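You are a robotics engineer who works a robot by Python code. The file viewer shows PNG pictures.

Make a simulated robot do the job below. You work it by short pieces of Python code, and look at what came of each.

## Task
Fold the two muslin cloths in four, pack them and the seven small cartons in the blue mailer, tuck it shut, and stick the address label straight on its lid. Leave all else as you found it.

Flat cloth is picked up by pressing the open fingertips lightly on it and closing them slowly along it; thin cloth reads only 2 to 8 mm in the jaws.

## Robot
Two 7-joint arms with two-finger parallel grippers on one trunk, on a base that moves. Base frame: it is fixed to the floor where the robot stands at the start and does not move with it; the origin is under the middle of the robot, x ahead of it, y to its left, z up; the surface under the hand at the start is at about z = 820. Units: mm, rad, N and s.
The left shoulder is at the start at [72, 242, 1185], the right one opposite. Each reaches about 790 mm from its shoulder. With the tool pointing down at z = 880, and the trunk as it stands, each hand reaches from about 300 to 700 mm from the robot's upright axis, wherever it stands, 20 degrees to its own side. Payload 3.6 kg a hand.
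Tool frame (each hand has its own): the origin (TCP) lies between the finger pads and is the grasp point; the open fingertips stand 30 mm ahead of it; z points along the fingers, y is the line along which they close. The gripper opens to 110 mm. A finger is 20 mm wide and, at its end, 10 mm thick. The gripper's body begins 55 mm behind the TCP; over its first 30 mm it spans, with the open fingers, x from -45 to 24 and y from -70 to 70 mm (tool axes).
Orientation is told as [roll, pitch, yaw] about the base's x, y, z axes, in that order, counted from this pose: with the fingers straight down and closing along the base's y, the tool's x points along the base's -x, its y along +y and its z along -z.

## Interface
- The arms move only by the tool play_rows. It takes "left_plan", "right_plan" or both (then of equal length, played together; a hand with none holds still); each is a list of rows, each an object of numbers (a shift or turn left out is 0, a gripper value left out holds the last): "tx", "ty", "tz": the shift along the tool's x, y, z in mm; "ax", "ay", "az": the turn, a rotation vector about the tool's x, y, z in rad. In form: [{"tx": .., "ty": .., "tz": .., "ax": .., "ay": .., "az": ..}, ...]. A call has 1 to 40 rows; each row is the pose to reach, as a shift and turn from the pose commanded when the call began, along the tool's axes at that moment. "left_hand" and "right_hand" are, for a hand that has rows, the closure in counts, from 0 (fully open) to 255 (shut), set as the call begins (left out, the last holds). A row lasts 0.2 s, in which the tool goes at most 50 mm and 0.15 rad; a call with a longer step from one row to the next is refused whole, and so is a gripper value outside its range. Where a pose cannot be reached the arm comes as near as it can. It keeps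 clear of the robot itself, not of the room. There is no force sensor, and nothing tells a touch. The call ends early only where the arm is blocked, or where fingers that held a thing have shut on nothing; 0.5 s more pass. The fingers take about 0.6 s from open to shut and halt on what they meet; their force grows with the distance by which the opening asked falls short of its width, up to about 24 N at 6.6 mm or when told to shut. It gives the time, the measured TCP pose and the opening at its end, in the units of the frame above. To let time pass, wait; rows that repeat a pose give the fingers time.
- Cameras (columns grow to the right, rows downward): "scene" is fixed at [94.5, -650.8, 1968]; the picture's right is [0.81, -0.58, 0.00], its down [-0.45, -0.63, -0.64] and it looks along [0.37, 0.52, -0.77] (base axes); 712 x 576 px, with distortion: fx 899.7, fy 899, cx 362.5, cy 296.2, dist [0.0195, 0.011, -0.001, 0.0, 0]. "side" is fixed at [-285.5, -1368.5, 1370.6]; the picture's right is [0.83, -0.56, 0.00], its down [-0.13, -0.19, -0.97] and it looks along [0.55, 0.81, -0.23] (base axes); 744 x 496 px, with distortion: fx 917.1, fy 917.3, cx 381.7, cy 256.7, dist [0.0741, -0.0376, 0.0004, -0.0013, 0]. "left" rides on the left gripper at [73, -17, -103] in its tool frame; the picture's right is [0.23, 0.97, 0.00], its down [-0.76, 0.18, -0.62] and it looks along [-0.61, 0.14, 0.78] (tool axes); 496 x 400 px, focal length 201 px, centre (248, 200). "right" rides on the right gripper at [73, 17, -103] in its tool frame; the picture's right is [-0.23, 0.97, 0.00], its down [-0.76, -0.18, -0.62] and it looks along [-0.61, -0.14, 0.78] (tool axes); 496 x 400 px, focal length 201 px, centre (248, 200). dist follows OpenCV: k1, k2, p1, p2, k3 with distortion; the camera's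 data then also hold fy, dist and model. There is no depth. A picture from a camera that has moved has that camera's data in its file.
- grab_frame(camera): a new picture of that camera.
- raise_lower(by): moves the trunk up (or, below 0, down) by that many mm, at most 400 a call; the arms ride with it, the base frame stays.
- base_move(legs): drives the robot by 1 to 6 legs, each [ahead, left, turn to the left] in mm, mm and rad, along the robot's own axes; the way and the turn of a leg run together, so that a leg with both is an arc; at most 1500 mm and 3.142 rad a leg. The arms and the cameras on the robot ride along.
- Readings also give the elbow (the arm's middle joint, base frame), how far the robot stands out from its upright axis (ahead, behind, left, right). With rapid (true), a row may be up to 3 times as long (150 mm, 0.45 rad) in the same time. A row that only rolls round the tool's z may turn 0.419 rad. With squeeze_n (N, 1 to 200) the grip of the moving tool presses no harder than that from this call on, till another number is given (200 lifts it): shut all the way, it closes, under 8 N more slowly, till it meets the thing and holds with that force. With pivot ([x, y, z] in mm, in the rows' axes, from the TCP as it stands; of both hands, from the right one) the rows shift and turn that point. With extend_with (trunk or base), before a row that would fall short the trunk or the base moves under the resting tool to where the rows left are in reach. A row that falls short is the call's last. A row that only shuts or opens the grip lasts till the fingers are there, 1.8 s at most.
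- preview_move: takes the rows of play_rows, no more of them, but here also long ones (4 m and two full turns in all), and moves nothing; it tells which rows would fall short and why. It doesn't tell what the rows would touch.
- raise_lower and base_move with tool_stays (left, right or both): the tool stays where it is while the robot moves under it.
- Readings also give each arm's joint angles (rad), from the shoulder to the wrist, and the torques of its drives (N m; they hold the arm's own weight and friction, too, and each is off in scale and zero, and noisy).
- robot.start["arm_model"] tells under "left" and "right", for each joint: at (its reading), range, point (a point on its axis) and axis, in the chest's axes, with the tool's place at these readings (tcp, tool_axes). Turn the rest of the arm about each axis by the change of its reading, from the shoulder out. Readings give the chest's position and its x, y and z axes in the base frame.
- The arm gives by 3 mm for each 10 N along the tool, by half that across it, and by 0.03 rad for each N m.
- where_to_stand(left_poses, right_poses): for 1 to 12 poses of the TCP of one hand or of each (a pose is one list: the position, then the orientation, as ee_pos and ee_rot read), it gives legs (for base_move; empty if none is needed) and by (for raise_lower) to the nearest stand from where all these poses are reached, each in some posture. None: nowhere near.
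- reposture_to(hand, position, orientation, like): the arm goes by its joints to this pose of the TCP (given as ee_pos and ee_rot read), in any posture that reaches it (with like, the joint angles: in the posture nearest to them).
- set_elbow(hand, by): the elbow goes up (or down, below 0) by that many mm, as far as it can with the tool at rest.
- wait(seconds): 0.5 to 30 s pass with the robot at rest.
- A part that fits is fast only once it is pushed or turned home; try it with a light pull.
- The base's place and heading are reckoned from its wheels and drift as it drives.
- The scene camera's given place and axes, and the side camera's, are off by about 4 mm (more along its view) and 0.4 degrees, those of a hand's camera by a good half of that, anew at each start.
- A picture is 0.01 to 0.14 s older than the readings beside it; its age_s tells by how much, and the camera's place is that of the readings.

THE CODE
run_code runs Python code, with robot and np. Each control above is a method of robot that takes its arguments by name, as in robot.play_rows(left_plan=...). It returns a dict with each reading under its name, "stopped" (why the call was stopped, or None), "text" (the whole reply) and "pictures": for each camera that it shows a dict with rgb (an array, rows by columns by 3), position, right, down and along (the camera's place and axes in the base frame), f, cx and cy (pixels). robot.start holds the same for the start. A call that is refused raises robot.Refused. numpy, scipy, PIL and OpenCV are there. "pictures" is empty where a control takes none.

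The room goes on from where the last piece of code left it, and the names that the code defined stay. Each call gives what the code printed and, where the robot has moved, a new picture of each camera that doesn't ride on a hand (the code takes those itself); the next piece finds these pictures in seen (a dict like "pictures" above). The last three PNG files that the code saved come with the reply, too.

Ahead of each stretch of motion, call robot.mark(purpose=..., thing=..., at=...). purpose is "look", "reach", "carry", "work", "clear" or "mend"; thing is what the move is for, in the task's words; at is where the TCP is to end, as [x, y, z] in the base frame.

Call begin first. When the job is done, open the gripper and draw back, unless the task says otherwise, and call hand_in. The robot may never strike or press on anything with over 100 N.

Request:
begin()

```text
The code runs in /workdir/runs/start0.
clock: 0.0
left_ee_pos: [339.1, 376.8, 1114.1]
left_ee_rot: [-0.003, 0.002, 0.009]
left_gripper_width: 110.0
left_joint angles: [2.609, 1.463, -2.068, 2.211, 2.73, -2.306, 1.621]
left_joint torques: [6.27, -8.41, 5.26, -1.82, 0.01, -0.07, 0.03]
left_elbow: [120.8, 549.0, 1223.0]
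right_ee_pos: [410.0, 35.0, 1122.8]
right_ee_rot: [-0.007, 0.003, 0.0]
right_gripper_width: 110.0
right_joint angles: [2.18, 0.112, -1.686, 1.625, -1.681, 1.815, -2.243]
right_joint torques: [12.46, 3.55, 6.07, -3.36, 0.26, 0.06, 0.06]
right_elbow: [353.9, -248.1, 1322.1]
trunk travel left (down, up): [-301.0, 462.0]
robot x, y, heading: [-1.0, -0.6, -0.003]
stands out: [470.0, 280.0, 620.0, 310.0]
chest position: [53.2, 0.4, 1188.1]
chest axes: [[0.9892, 0.0, -0.1467], [0.0, 1.0, -0.0002], [0.1467, 0.0002, 0.9892]]
at 0 s; pictures: scene, side
```

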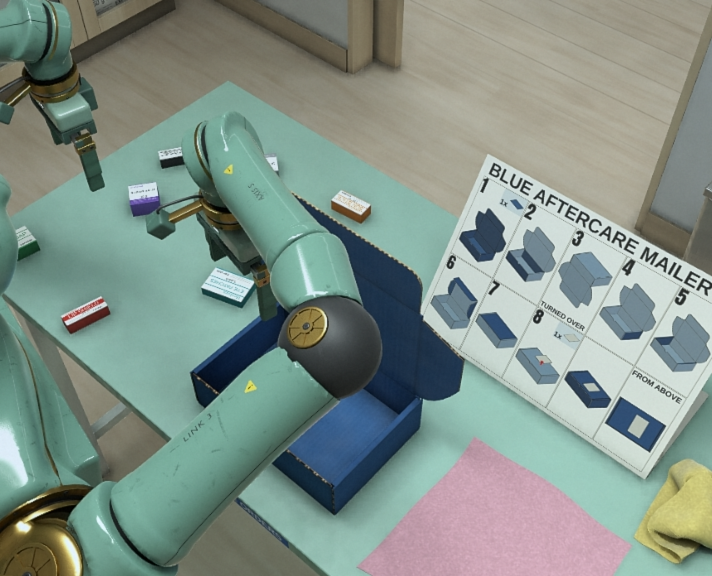

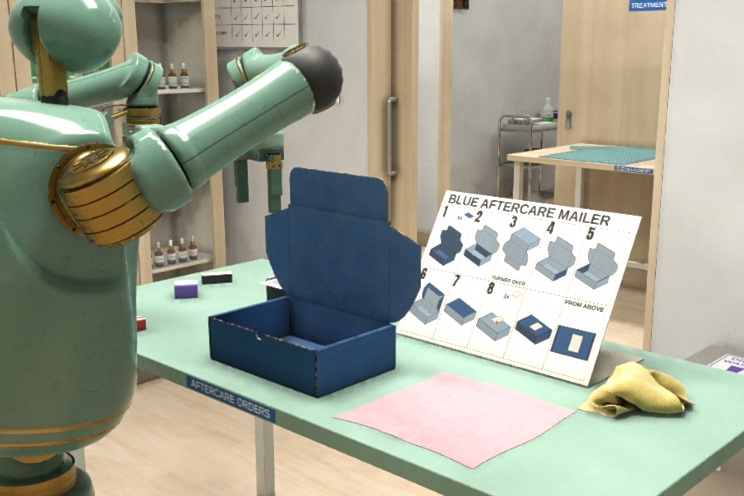

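```python
import cv2, os
from PIL import Image
print(robot.start.keys())
print(robot.start['arm_model'])
P={}
for c in ['scene','side','left','right']:
    r=robot.grab_frame(camera=c)
    p=r['pictures'][c]
    P[c]=p
    print(c,{k:v for k,v in p.items() if k!='rgb'})
    Image.fromarray(p['rgb']).save(f'{c}0.png')
def up(img,box,s,name):
    x0,y0,x1,y1=box
    im=cv2.resize(img[y0:y1,x0:x1],None,fx=s,fy=s,interpolation=cv2.INTER_CUBIC)
    Image.fromarray(im).save(name)
    return im
up(P['left']['rgb'],(0,0,496,400),2,'a.png');
up(P['right']['rgb'],(0,0,496,400),2,'b.png');
up(P['scene']['rgb'],(412,140,712,490),4,'c.png');
print(os.getcwd())
```

```text
dict_keys(['stopped', 'text', 'clock', 'left_ee_pos', 'left_ee_rot', 'left_gripper_width', 'left_joint angles', 'left_joint torques', 'left_elbow', 'right_ee_pos', 'right_ee_rot', 'right_gripper_width', 'right_joint angles', 'right_joint torques', 'right_elbow', 'trunk travel left (down, up)', 'robot x, y, heading', 'stands out', 'chest position', 'chest axes', 'pictures', 'arm_model'])
{'left': {'at': [2.60997, 1.46189, -2.06909, 2.2122, 2.72952, -2.30558, 1.62176], 'range': [[-1.15192, 2.96706], [-0.40143, 2.56563], [-2.56563, 2.56563], [0.03491, 2.51327], [-2.86234, 2.86234], [-2.86234, 2.86234], [-3.00197, 3.00197]], 'point': [[19.4, 173.4, 0.2], [19.4, 241.5, 0.3], [24.6, 334.5, 9.0], [61.5, 548.8, 44.5], [137.7, 508.5, 88.1], [265.4, 377.0, 157.3], [273.3, 376.9, 102.9]], 'axis': [[0.0, -1.0, -0.0002], [-0.8623, -0.0001, 0.5065], [-0.055, -0.9941, -0.094], [0.5168, 0.0522, -0.8545], [-0.6516, 0.6713, -0.3531], [-0.9286, 0.0379, 0.3692], [-0.1451, 0.0034, 0.9894]], 'slides': [False, False, False, False, False, False, False], 'tcp': [292.9, 376.4, -30.7], 'tool_axes': [[-0.9894, -0.009, -0.1451], [-0.0084, 1.0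, -0.0046], [0.1451, -0.0034, -0.9894]]}, 'right': {'at': [2.18009, 0.11222, -1.68512, 1.62438, -1.68162, 1.81514, -2.24292], 'range': [[-1.15192, 2.96706], [-0.40143, 2.56563], [-2.56563, 2.56563], [0.03491, 2.51327], [-2.86234, 2.86234], [-2.86234, 2.86234], [-3.00197, 3.00197]], 'point': [[19.4, -173.9, 0.2], [19.4, -242.0, 0.1], [95.7, -252.5, 53.4], [278.1, -248.2, 176.8], [312.5, -158.5, 187.8], [334.6, 35.7, 176.1], [342.5, 35.4, 121.7]], 'axis': [[0.0, -1.0, -0.0002], [0.5727, 0.0002, -0.8198], [0.8146, -0.1122, 0.5691], [-0.5585, 0.1132, 0.8218], [0.1128, 0.9918, -0.06], [-0.5974, 0.5362, -0.5964], [0.1444, -0.0069, -0.9895]], 'slides': [False, False, False, False, False, False, False], 'tcp': [362.0, 34.4, -11.9], 'tool_axes': [[-0.9895, 0.0007, -0.1444], [0.0017, 1.0, -0.0067], [0.1444, -0.0069, -0.9895]]}}
scene {'position': array([  94.5, -650.8, 1968. ]), 'right': array([ 0.8112, -0.5847,  0.    ]), 'down': array([-0.4514, -0.6263, -0.6356]), 'along': array([ 0.3717,  0.5156, -0.772 ]), 'f': 899.7, 'cx': 362.5, 'cy': 296.2, 'fy': 899.0, 'dist': array([ 0.0195,  0.011 , -0.001 ,  0.    ,  0.    ]), 'model': 'radial', 'age_s': 0.074}
side {'position': array([ -285.5, -1368.5,  1370.6]), 'right': array([ 0.8268, -0.5624,  0.    ]), 'down': array([-0.1284, -0.1888, -0.9736]), 'along': array([ 0.5476,  0.805 , -0.2284]), 'f': 917.1, 'cx': 381.7, 'cy': 256.7, 'fy': 917.3, 'dist': array([ 0.0741, -0.0376,  0.0004, -0.0013,  0.    ]), 'model': 'radial', 'age_s': 0.07}
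left {'position': array([ 266.2,  359.6, 1217.1]), 'right': array([-0.236 ,  0.9717, -0.0018]), 'down': array([0.7614, 0.186 , 0.621 ]), 'along': array([ 0.6039,  0.1452, -0.7838]), 'f': 201.2, 'cx': 248.0, 'cy': 200.0, 'age_s': 0.05}
right {'position': array([ 337.6,   52. , 1225.8]), 'right': array([ 0.2278,  0.9737, -0.0065]), 'down': array([ 0.7634, -0.1745,  0.622 ]), 'along': array([ 0.6044, -0.1466, -0.7831]), 'f': 201.2, 'cx': 248.0, 'cy': 200.0, 'age_s': 0.03}
/workdir/runs/start0
at 0 s; pictures: a.png, b.png, c.png
```

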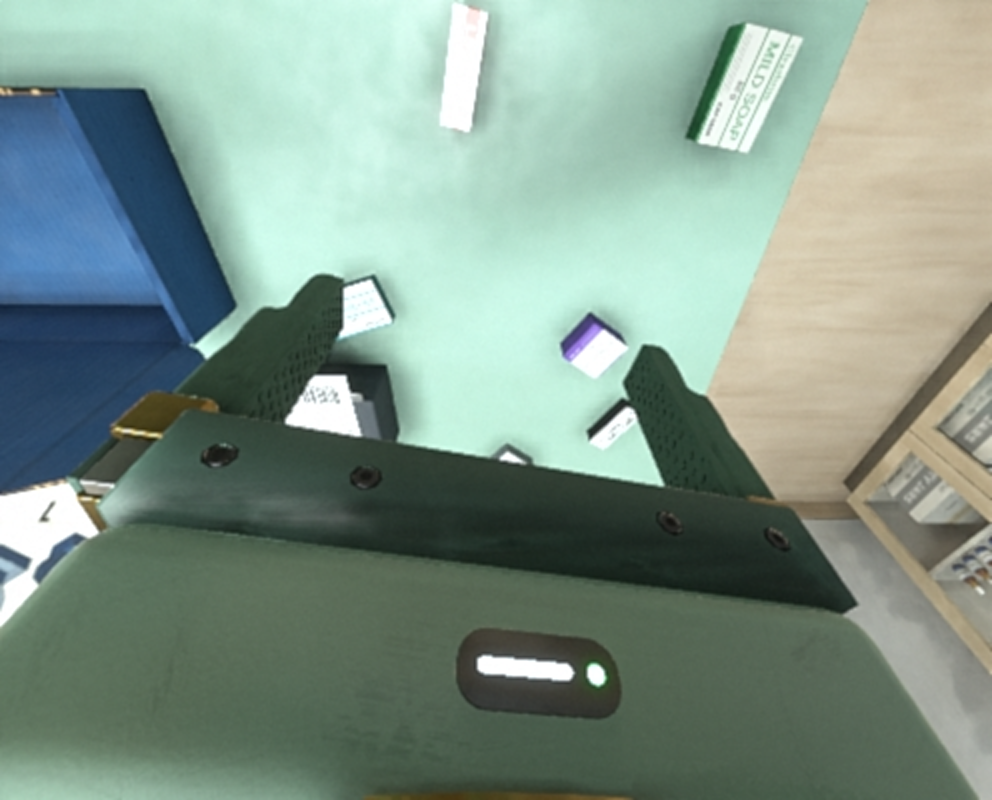

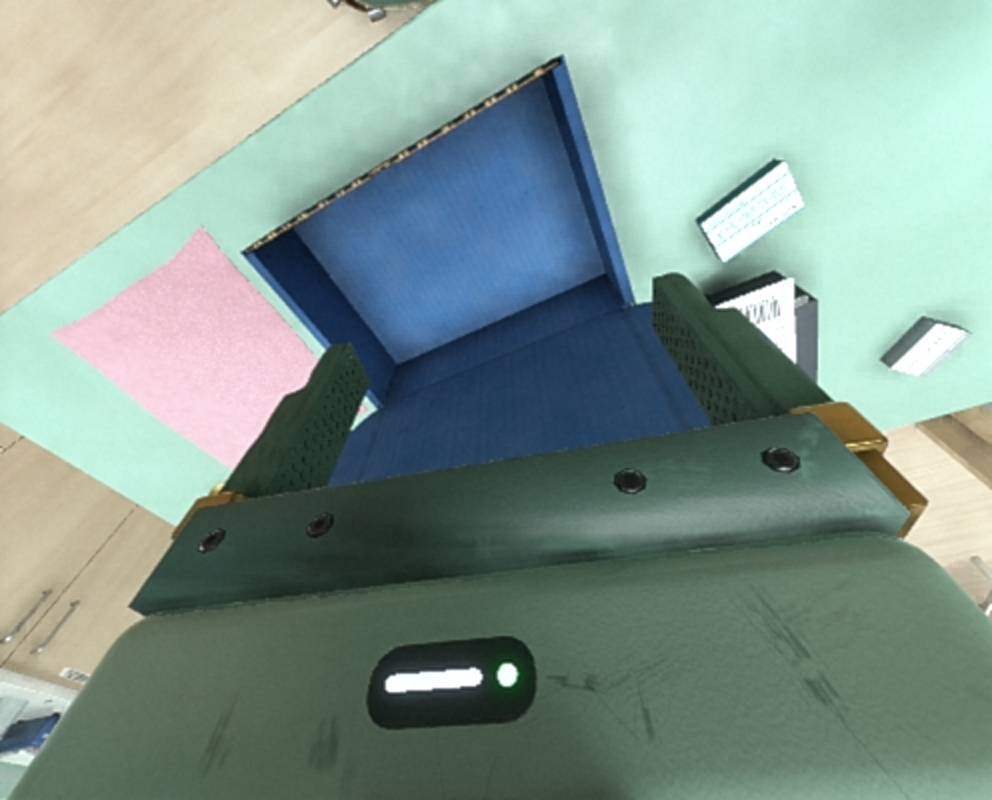

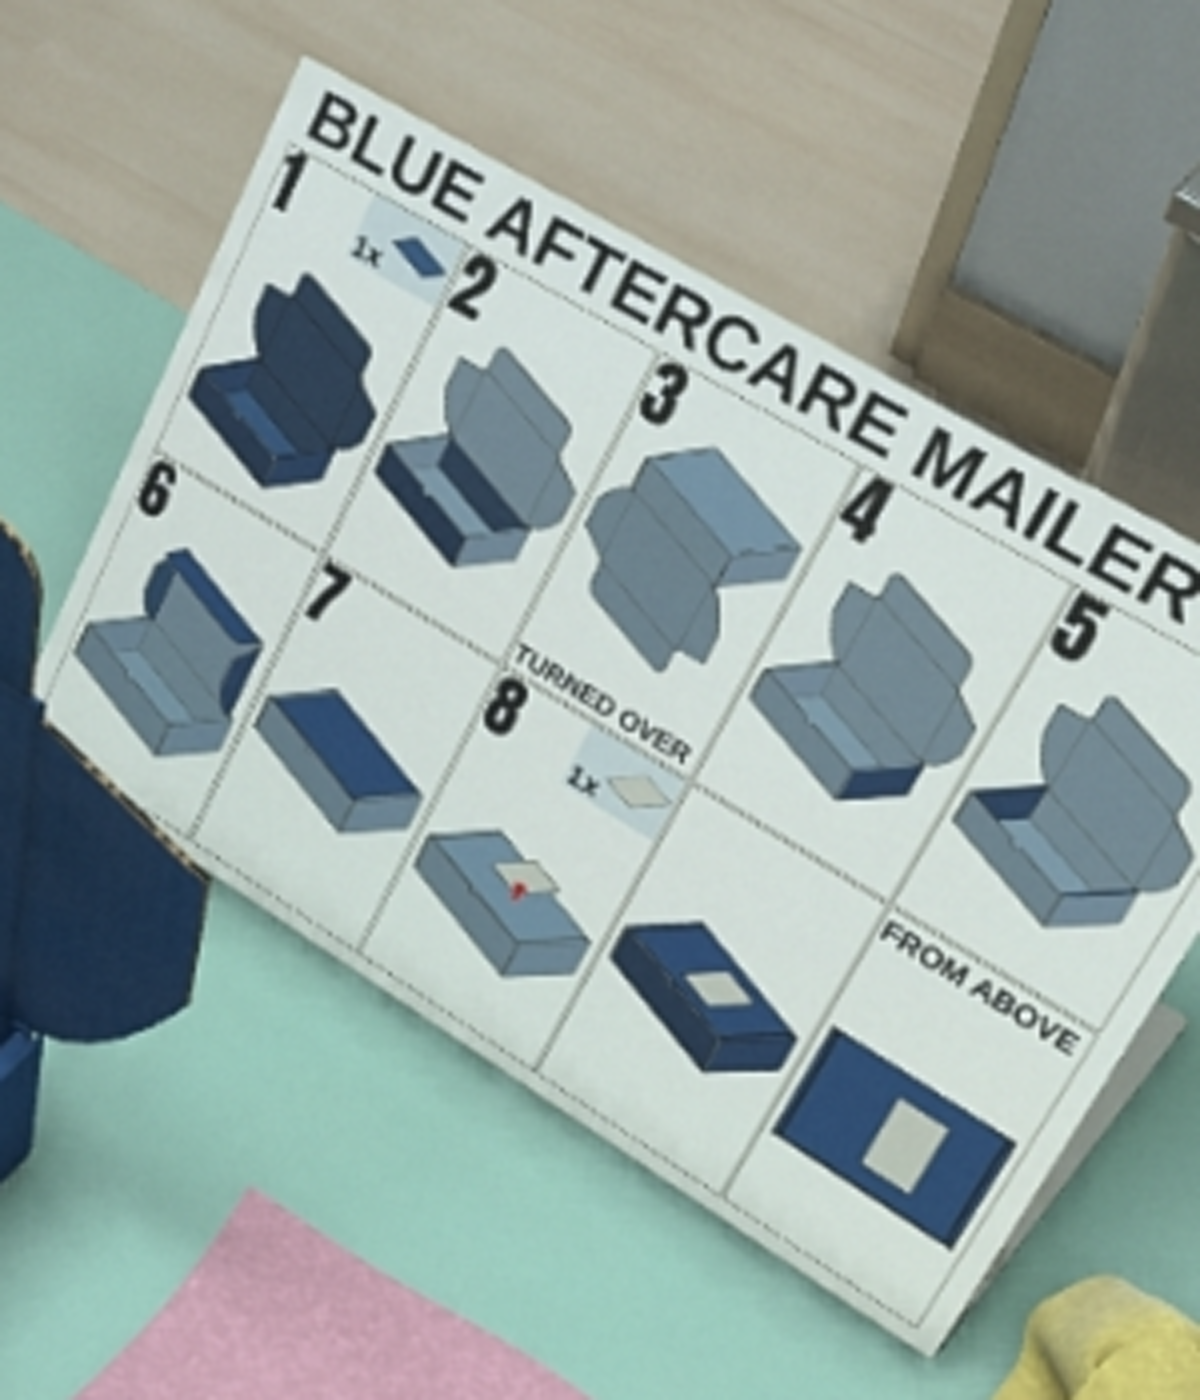

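```python
def avg(c,n=8):
    ims=[]
    for i in range(n):
        p=robot.grab_frame(camera=c)['pictures'][c]
        ims.append(p['rgb'].astype(np.float32))
    q=dict(p); q['rgb']=np.clip(np.mean(ims,0)+.5,0,255).astype(np.uint8)
    return q
for c in ['scene','side','left','right']:
    P[c]=avg(c)
P0=dict(P)
up(P['side']['rgb'],(190,150,450,410),4,'a.png');
up(P['side']['rgb'],(380,170,744,496),3,'b.png');
up(P['scene']['rgb'],(0,80,420,380),3,'c.png');
```

```text
at 0 s; pictures: a.png, b.png, c.png
```

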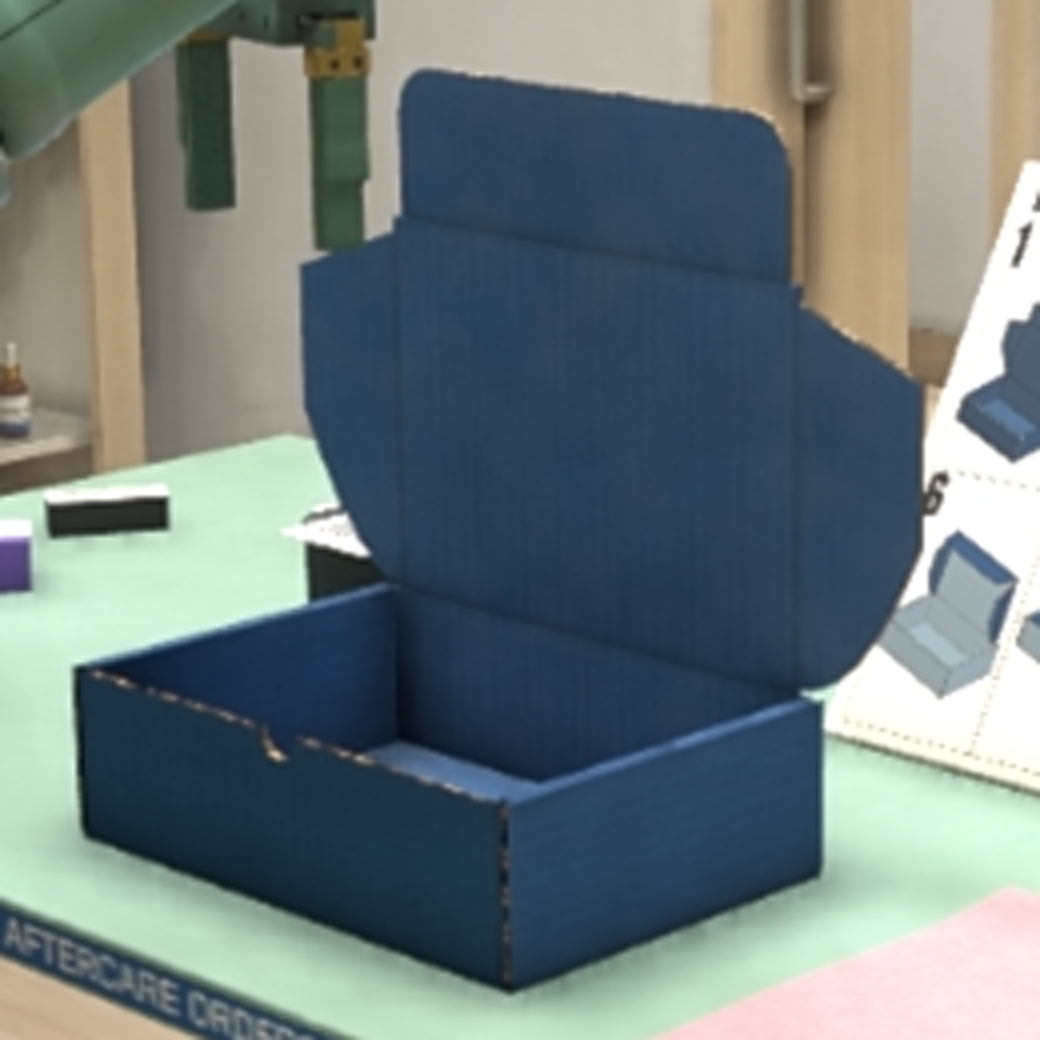

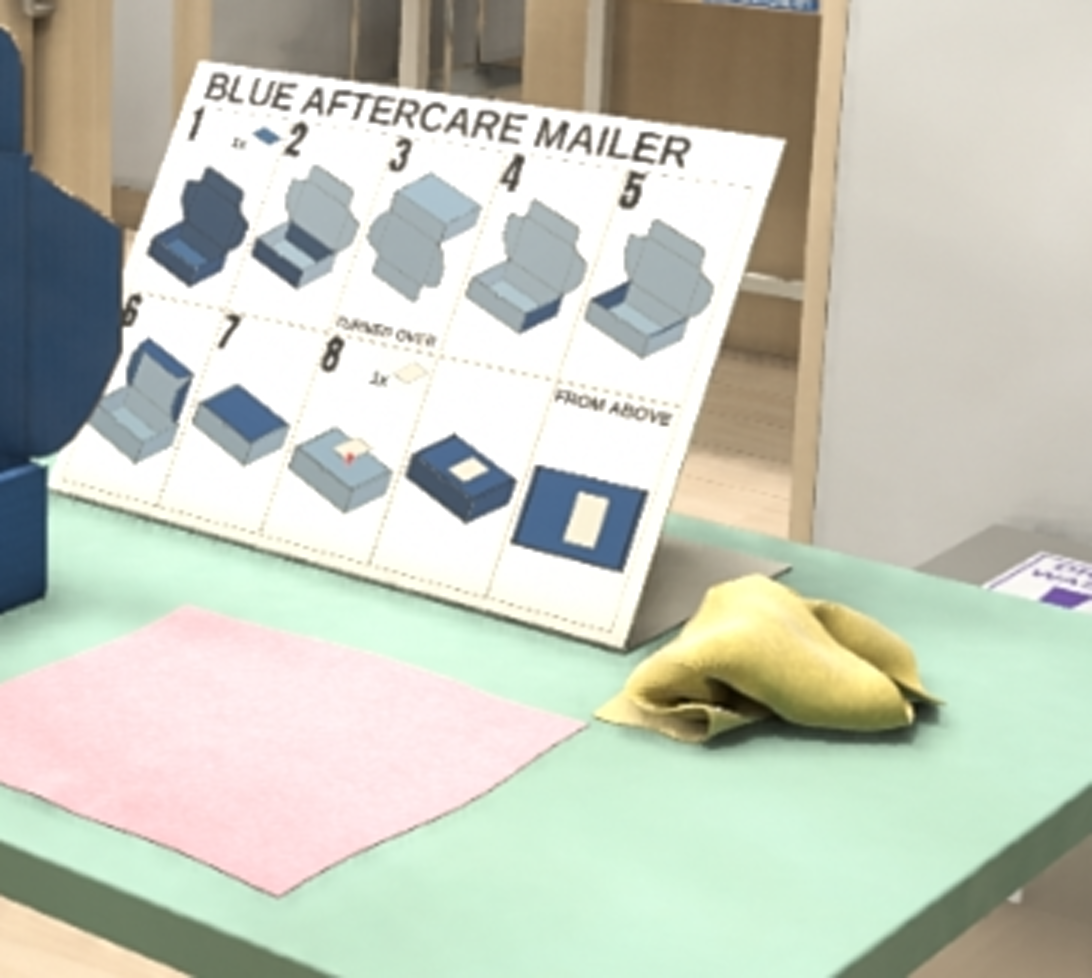

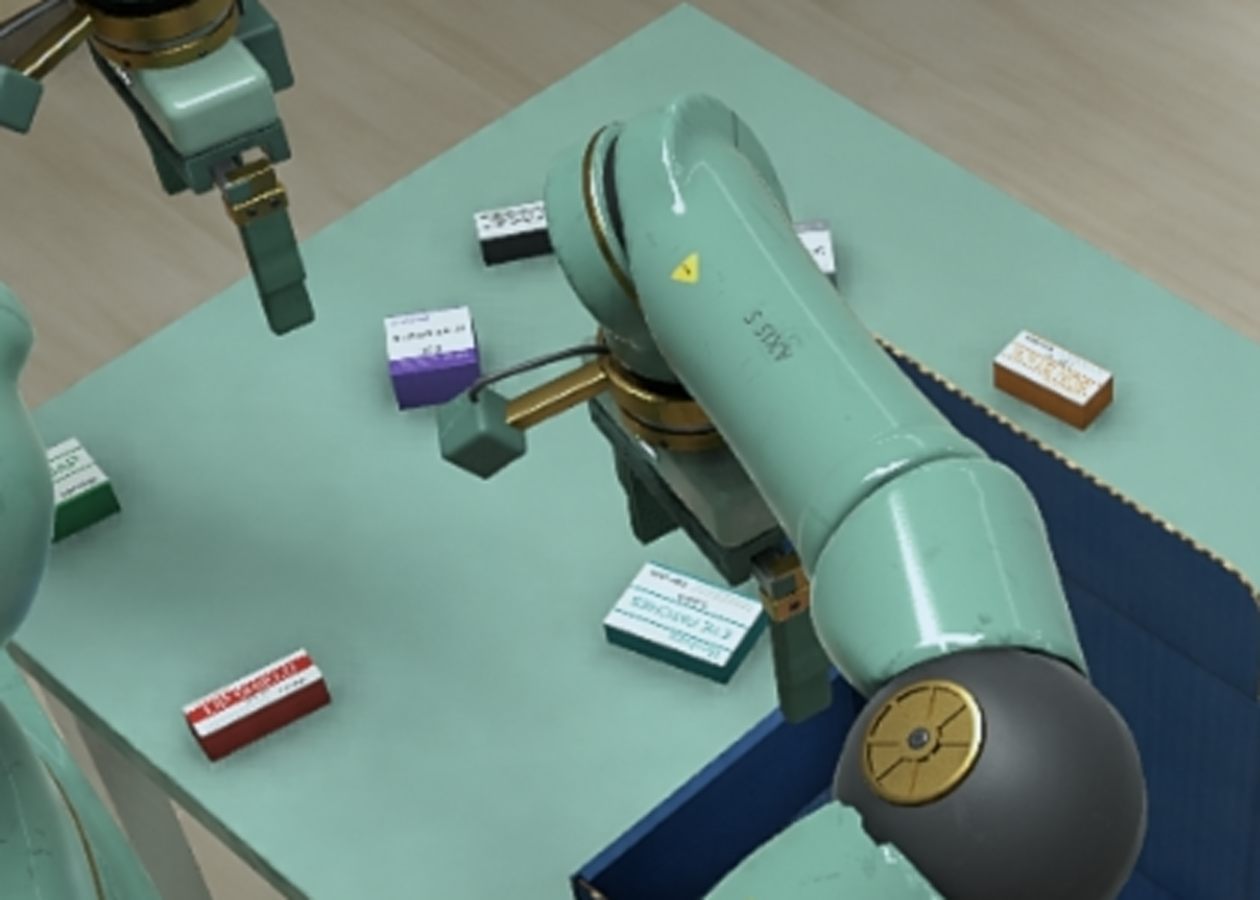

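```python
from scipy.spatial.transform import Rotation as Rot, Slerp
from scipy.optimize import least_squares
np.set_printoptions(precision=1,suppress=True,linewidth=160)
def camK(p):
    K=np.array([[p['f'],0,p['cx']],[0,p.get('fy',p['f']),p['cy']],[0,0,1.]])
    d=np.array(p.get('dist',np.zeros(5)),float)
    R=np.array([p['right'],p['down'],p['along']],float)
    return K,d,R,np.array(p['position'],float)
def proj(p,X):
    K,d,R,C=camK(p)
    X=np.atleast_2d(np.array(X,float))
    Y=(X-C)@R.T
    x=Y[:,0]/Y[:,2]; y=Y[:,1]/Y[:,2]
    r2=x*x+y*y
    k=1+d[0]*r2+d[1]*r2**2+d[4]*r2**3
    xd=x*k+2*d[2]*x*y+d[3]*(r2+2*x*x); yd=y*k+d[2]*(r2+2*y*y)+2*d[3]*x*y
    uv=np.c_[K[0,0]*xd+K[0,2],K[1,1]*yd+K[1,2]]
    uv[Y[:,2]<=0]=-1e4
    return uv
def ray(p,uv):
    K,d,R,C=camK(p)
    n=cv2.undistortPoints(np.array(uv,float).reshape(-1,1,2),K,d).reshape(-1,2)[0]
    v=np.linalg.solve(R,np.array([n[0],n[1],1]))
    return C,v/np.linalg.norm(v)
def onz(p,uv,z):
    C,v=ray(p,uv); return C+v*(z-C[2])/v[2]
def tri(*obs):
    A=np.zeros((3,3));b=np.zeros(3);rs=[]
    for p,uv in obs:
        C,v=ray(p,uv);M=np.eye(3)-np.outer(v,v);A+=M;b+=M@C;rs.append((C,M))
    X=np.linalg.solve(A,b)
    return X,np.array([np.linalg.norm(M@(X-C)) for C,M in rs])
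def topview(p,xr,yr,z,s=2,grid=50,name=None):
    # picture up = +x, picture right = -y
    xs=np.arange(xr[1],xr[0],-1/s); ys=np.arange(yr[1],yr[0],-1/s)
    Xg,Yg=np.meshgrid(xs,ys,indexing='ij')
    uv=proj(p,np.c_[Xg.ravel(),Yg.ravel(),np.full(Xg.size,z)]).astype(np.float32)
    im=cv2.remap(p['rgb'],uv[:,0].reshape(Xg.shape),uv[:,1].reshape(Xg.shape),cv2.INTER_CUBIC)
    if grid:
        ov=im.copy()
        for x in range(int(np.ceil(xr[0]/grid))*grid,int(xr[1])+1,grid):
            r=int(round((xr[1]-x)*s)); cv2.line(ov,(0,r),(im.shape[1],r),(255,255,0),1); cv2.putText(im,str(x),(2,r-2),0,.45,(255,0,0),1);cv2.putText(ov,str(x),(2,r-2),0,.45,(255,0,0),1)
        for y in range(int(np.ceil(yr[0]/grid))*grid,int(yr[1])+1,grid):
            c=int(round((yr[1]-y)*s)); cv2.line(ov,(c,0),(c,im.shape[0]),(255,255,0),1); cv2.putText(im,str(y),(c+2,12),0,.45,(255,0,0),1);cv2.putText(ov,str(y),(c+2,12),0,.45,(255,0,0),1)
        im=cv2.addWeighted(im,.6,ov,.4,0)
    if name: Image.fromarray(im).save(name)
    return im
def Z(u,v,x0,y0,s): return (x0+(u+.5)/s-.5,y0+(v+.5)/s-.5)
up(P['scene']['rgb'],(170,180,480,530),4,'a.png');
topview(P['scene'],(150,1000),(-850,750),820,s=1,name='b.png');
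topview(P['side'],(150,1000),(-850,750),820,s=1,name='c.png');
print(tri((P['scene'],(475,437)),(P['side'],(443.5,371.5))))
print(tri((P['scene'],(631,545)),(P['side'],(576,411))))
print(tri((P['scene'],(358,567)),(P['side'],(333,417))))
print(tri((P['scene'],(335,515)),(P['side'],(317.5,398))))
print(tri((P['scene'],(645,479)),(P['side'],(588,386))))
```

```text
(array([ 629. , -200.8,  821.7]), array([6.1, 6.1]))
(array([ 689.8, -449.9,  822.2]), array([5.4, 5.4]))
(array([ 374.4, -260.3,  821.5]), array([4.7, 4.7]))
(array([ 392.5, -181.9,  821.7]), array([5.4, 5.4]))
(array([ 776.1, -393.1,  825.5]), array([4.9, 4.9]))
at 0 s; pictures: a.png, b.png, c.png
```

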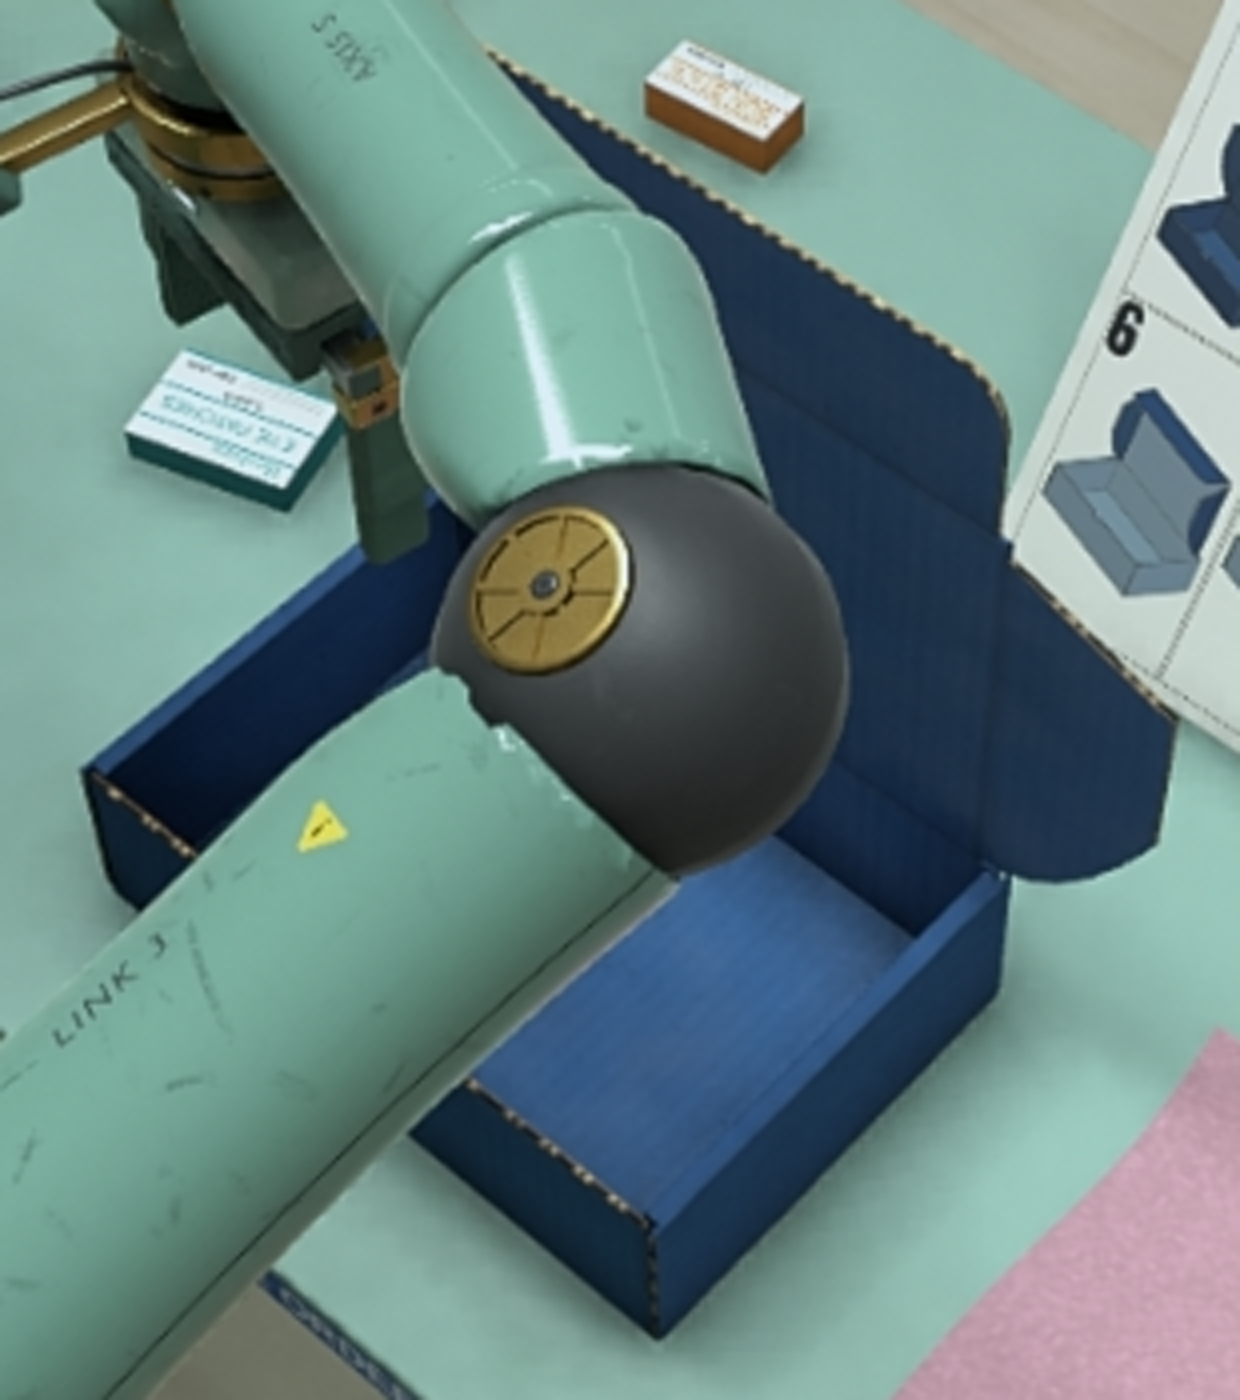

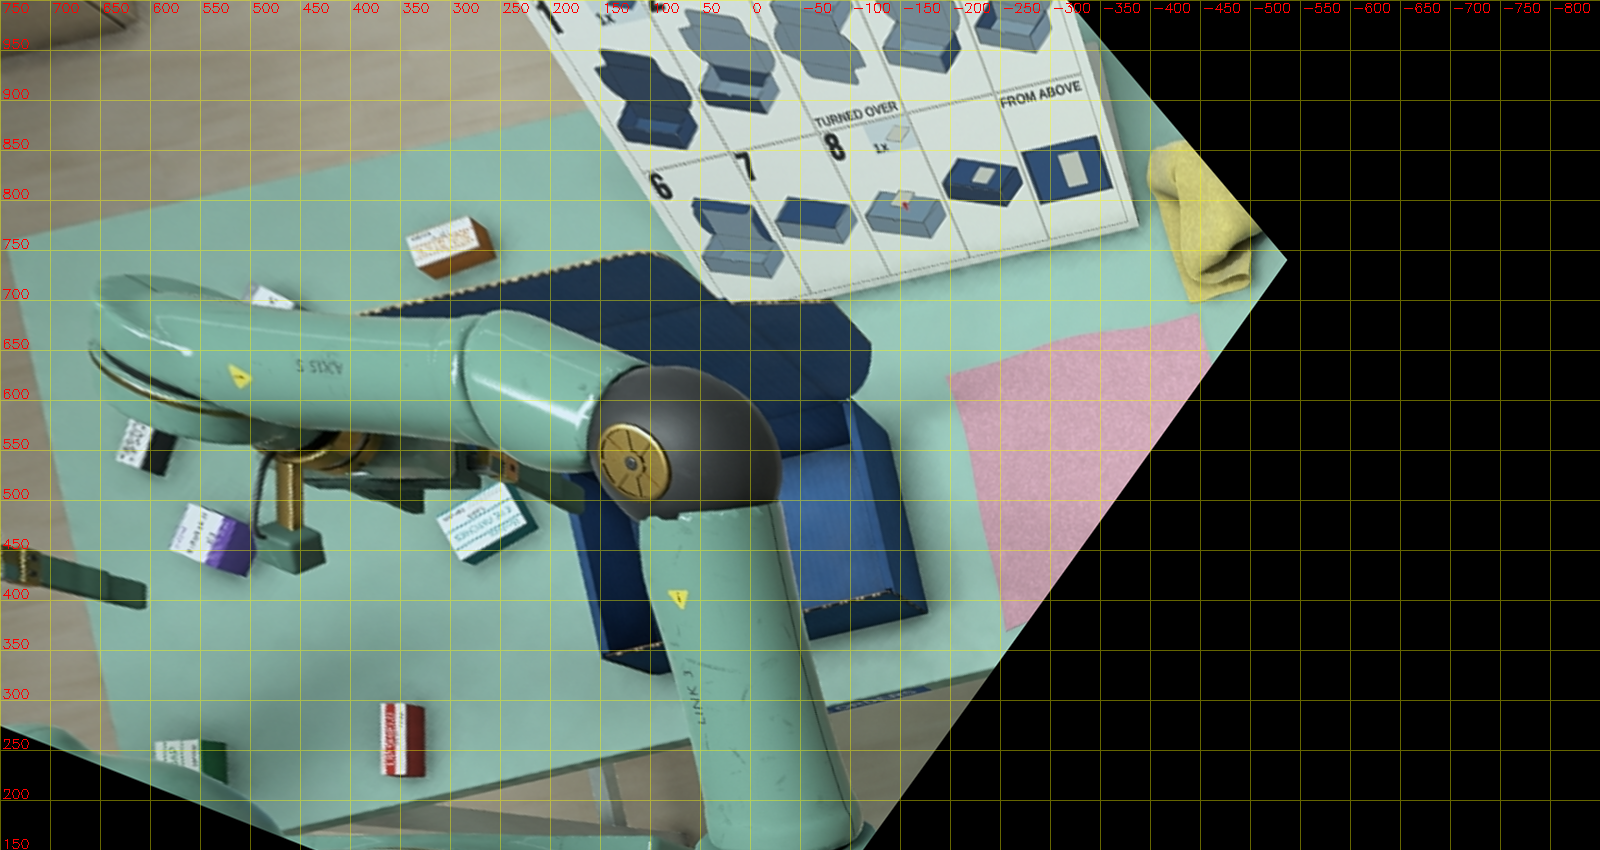

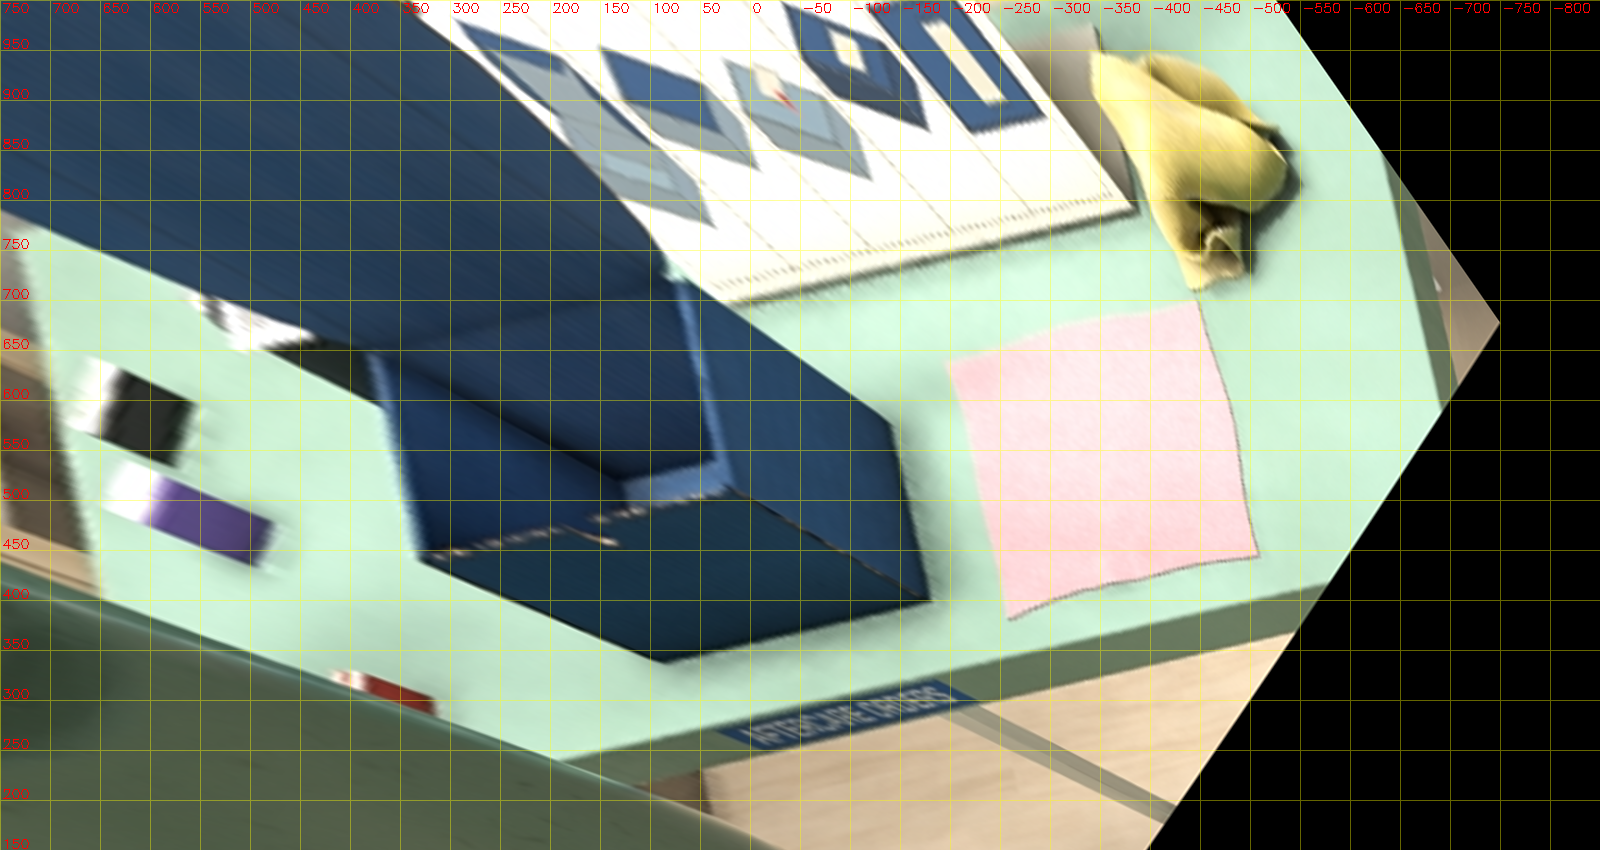

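```python
topview(P['left'],(150,900),(-300,750),820,s=1.4,name='a.png');
topview(P['right'],(150,900),(-650,550),820,s=1.3,name='b.png');
im1=up(P['left']['rgb'],(130,120,230,240),7,'c.png');
im2=up(P['right']['rgb'],(330,70,430,190),7,'c.png');
Image.fromarray(np.hstack([im1,im2])).save('c.png')
```

```text
at 0 s; pictures: a.png, b.png, c.png
```

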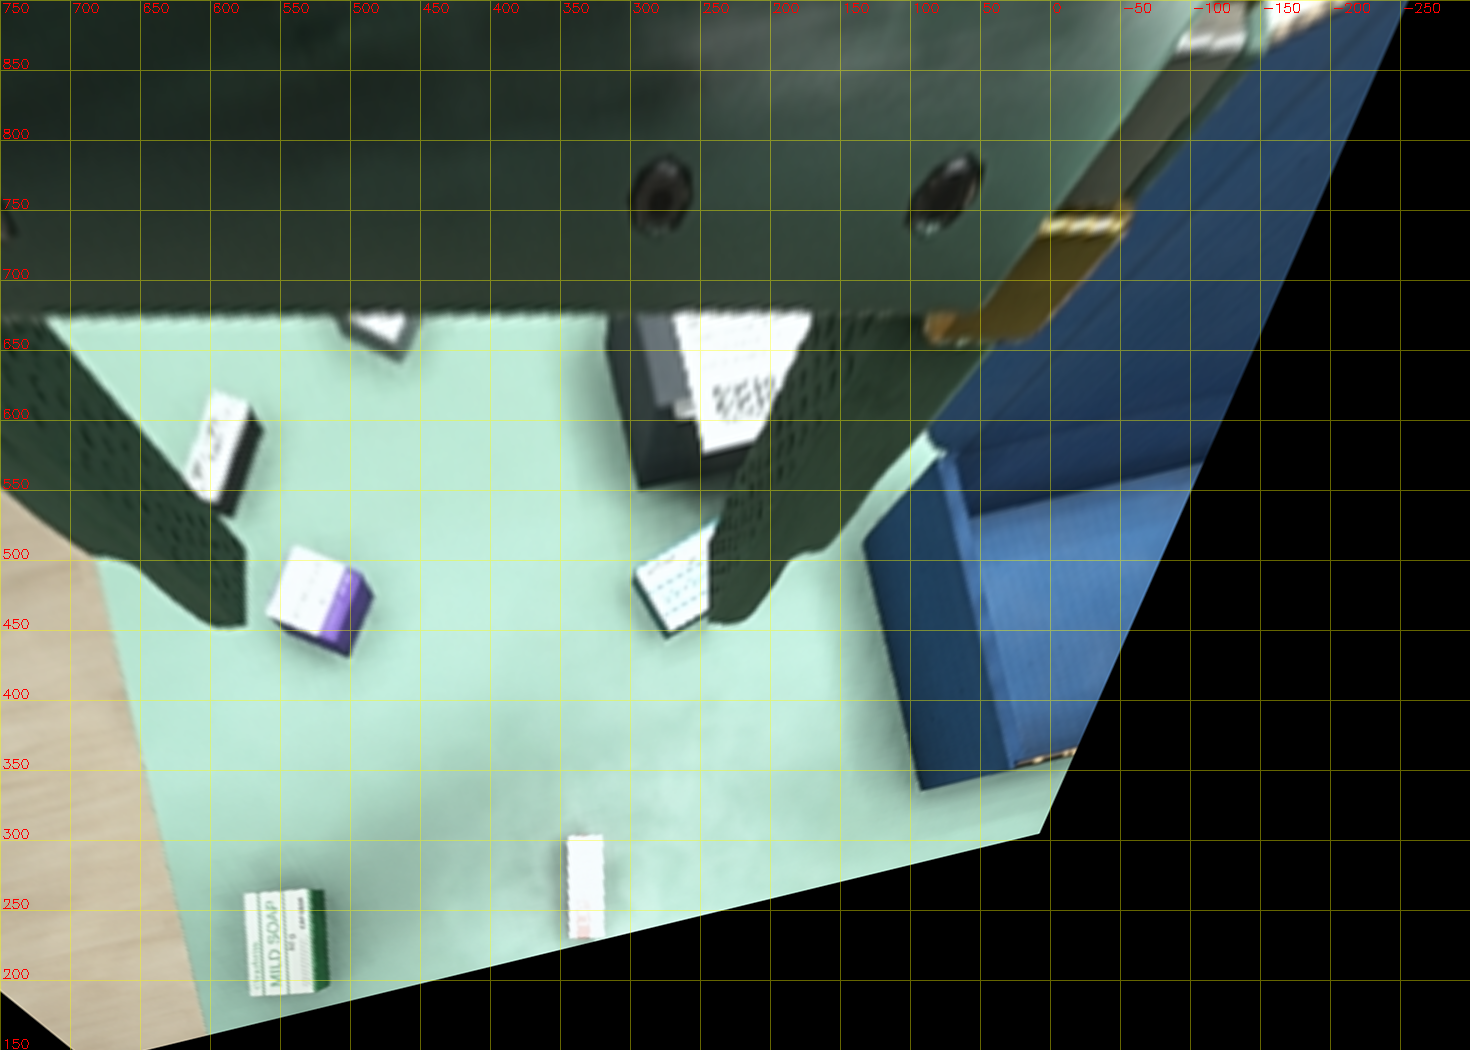

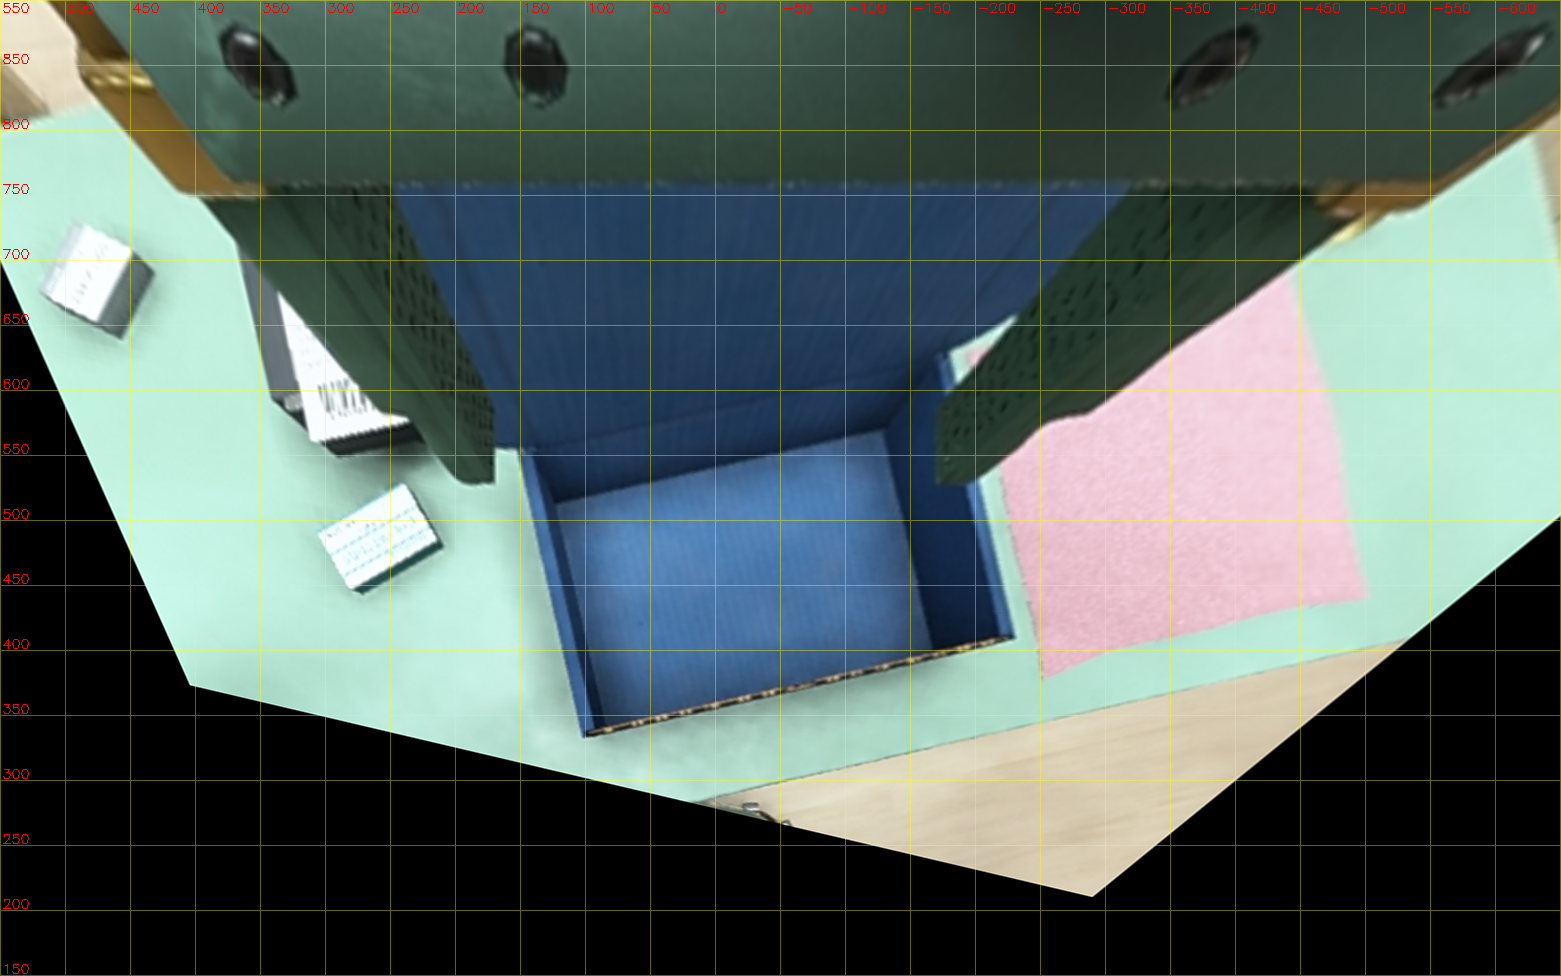

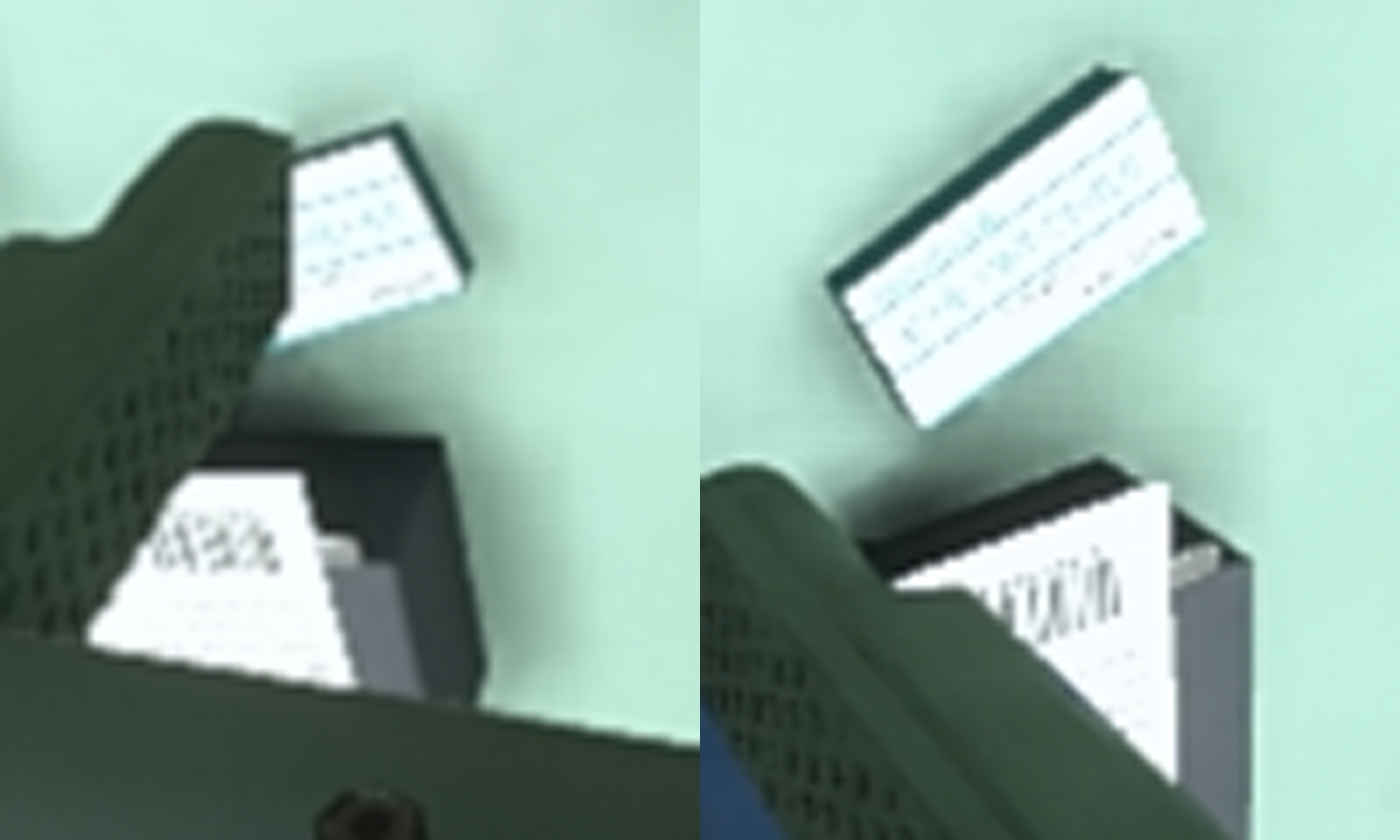

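```python
up(P['side']['rgb'],(560,340,720,440),9,'a.png');
up(P['scene']['rgb'],(600,440,712,576),9,'b.png');
up(P['side']['rgb'],(0,0,744,496),2,'c.png');
```

```text
at 0 s; pictures: a.png, b.png, c.png
```

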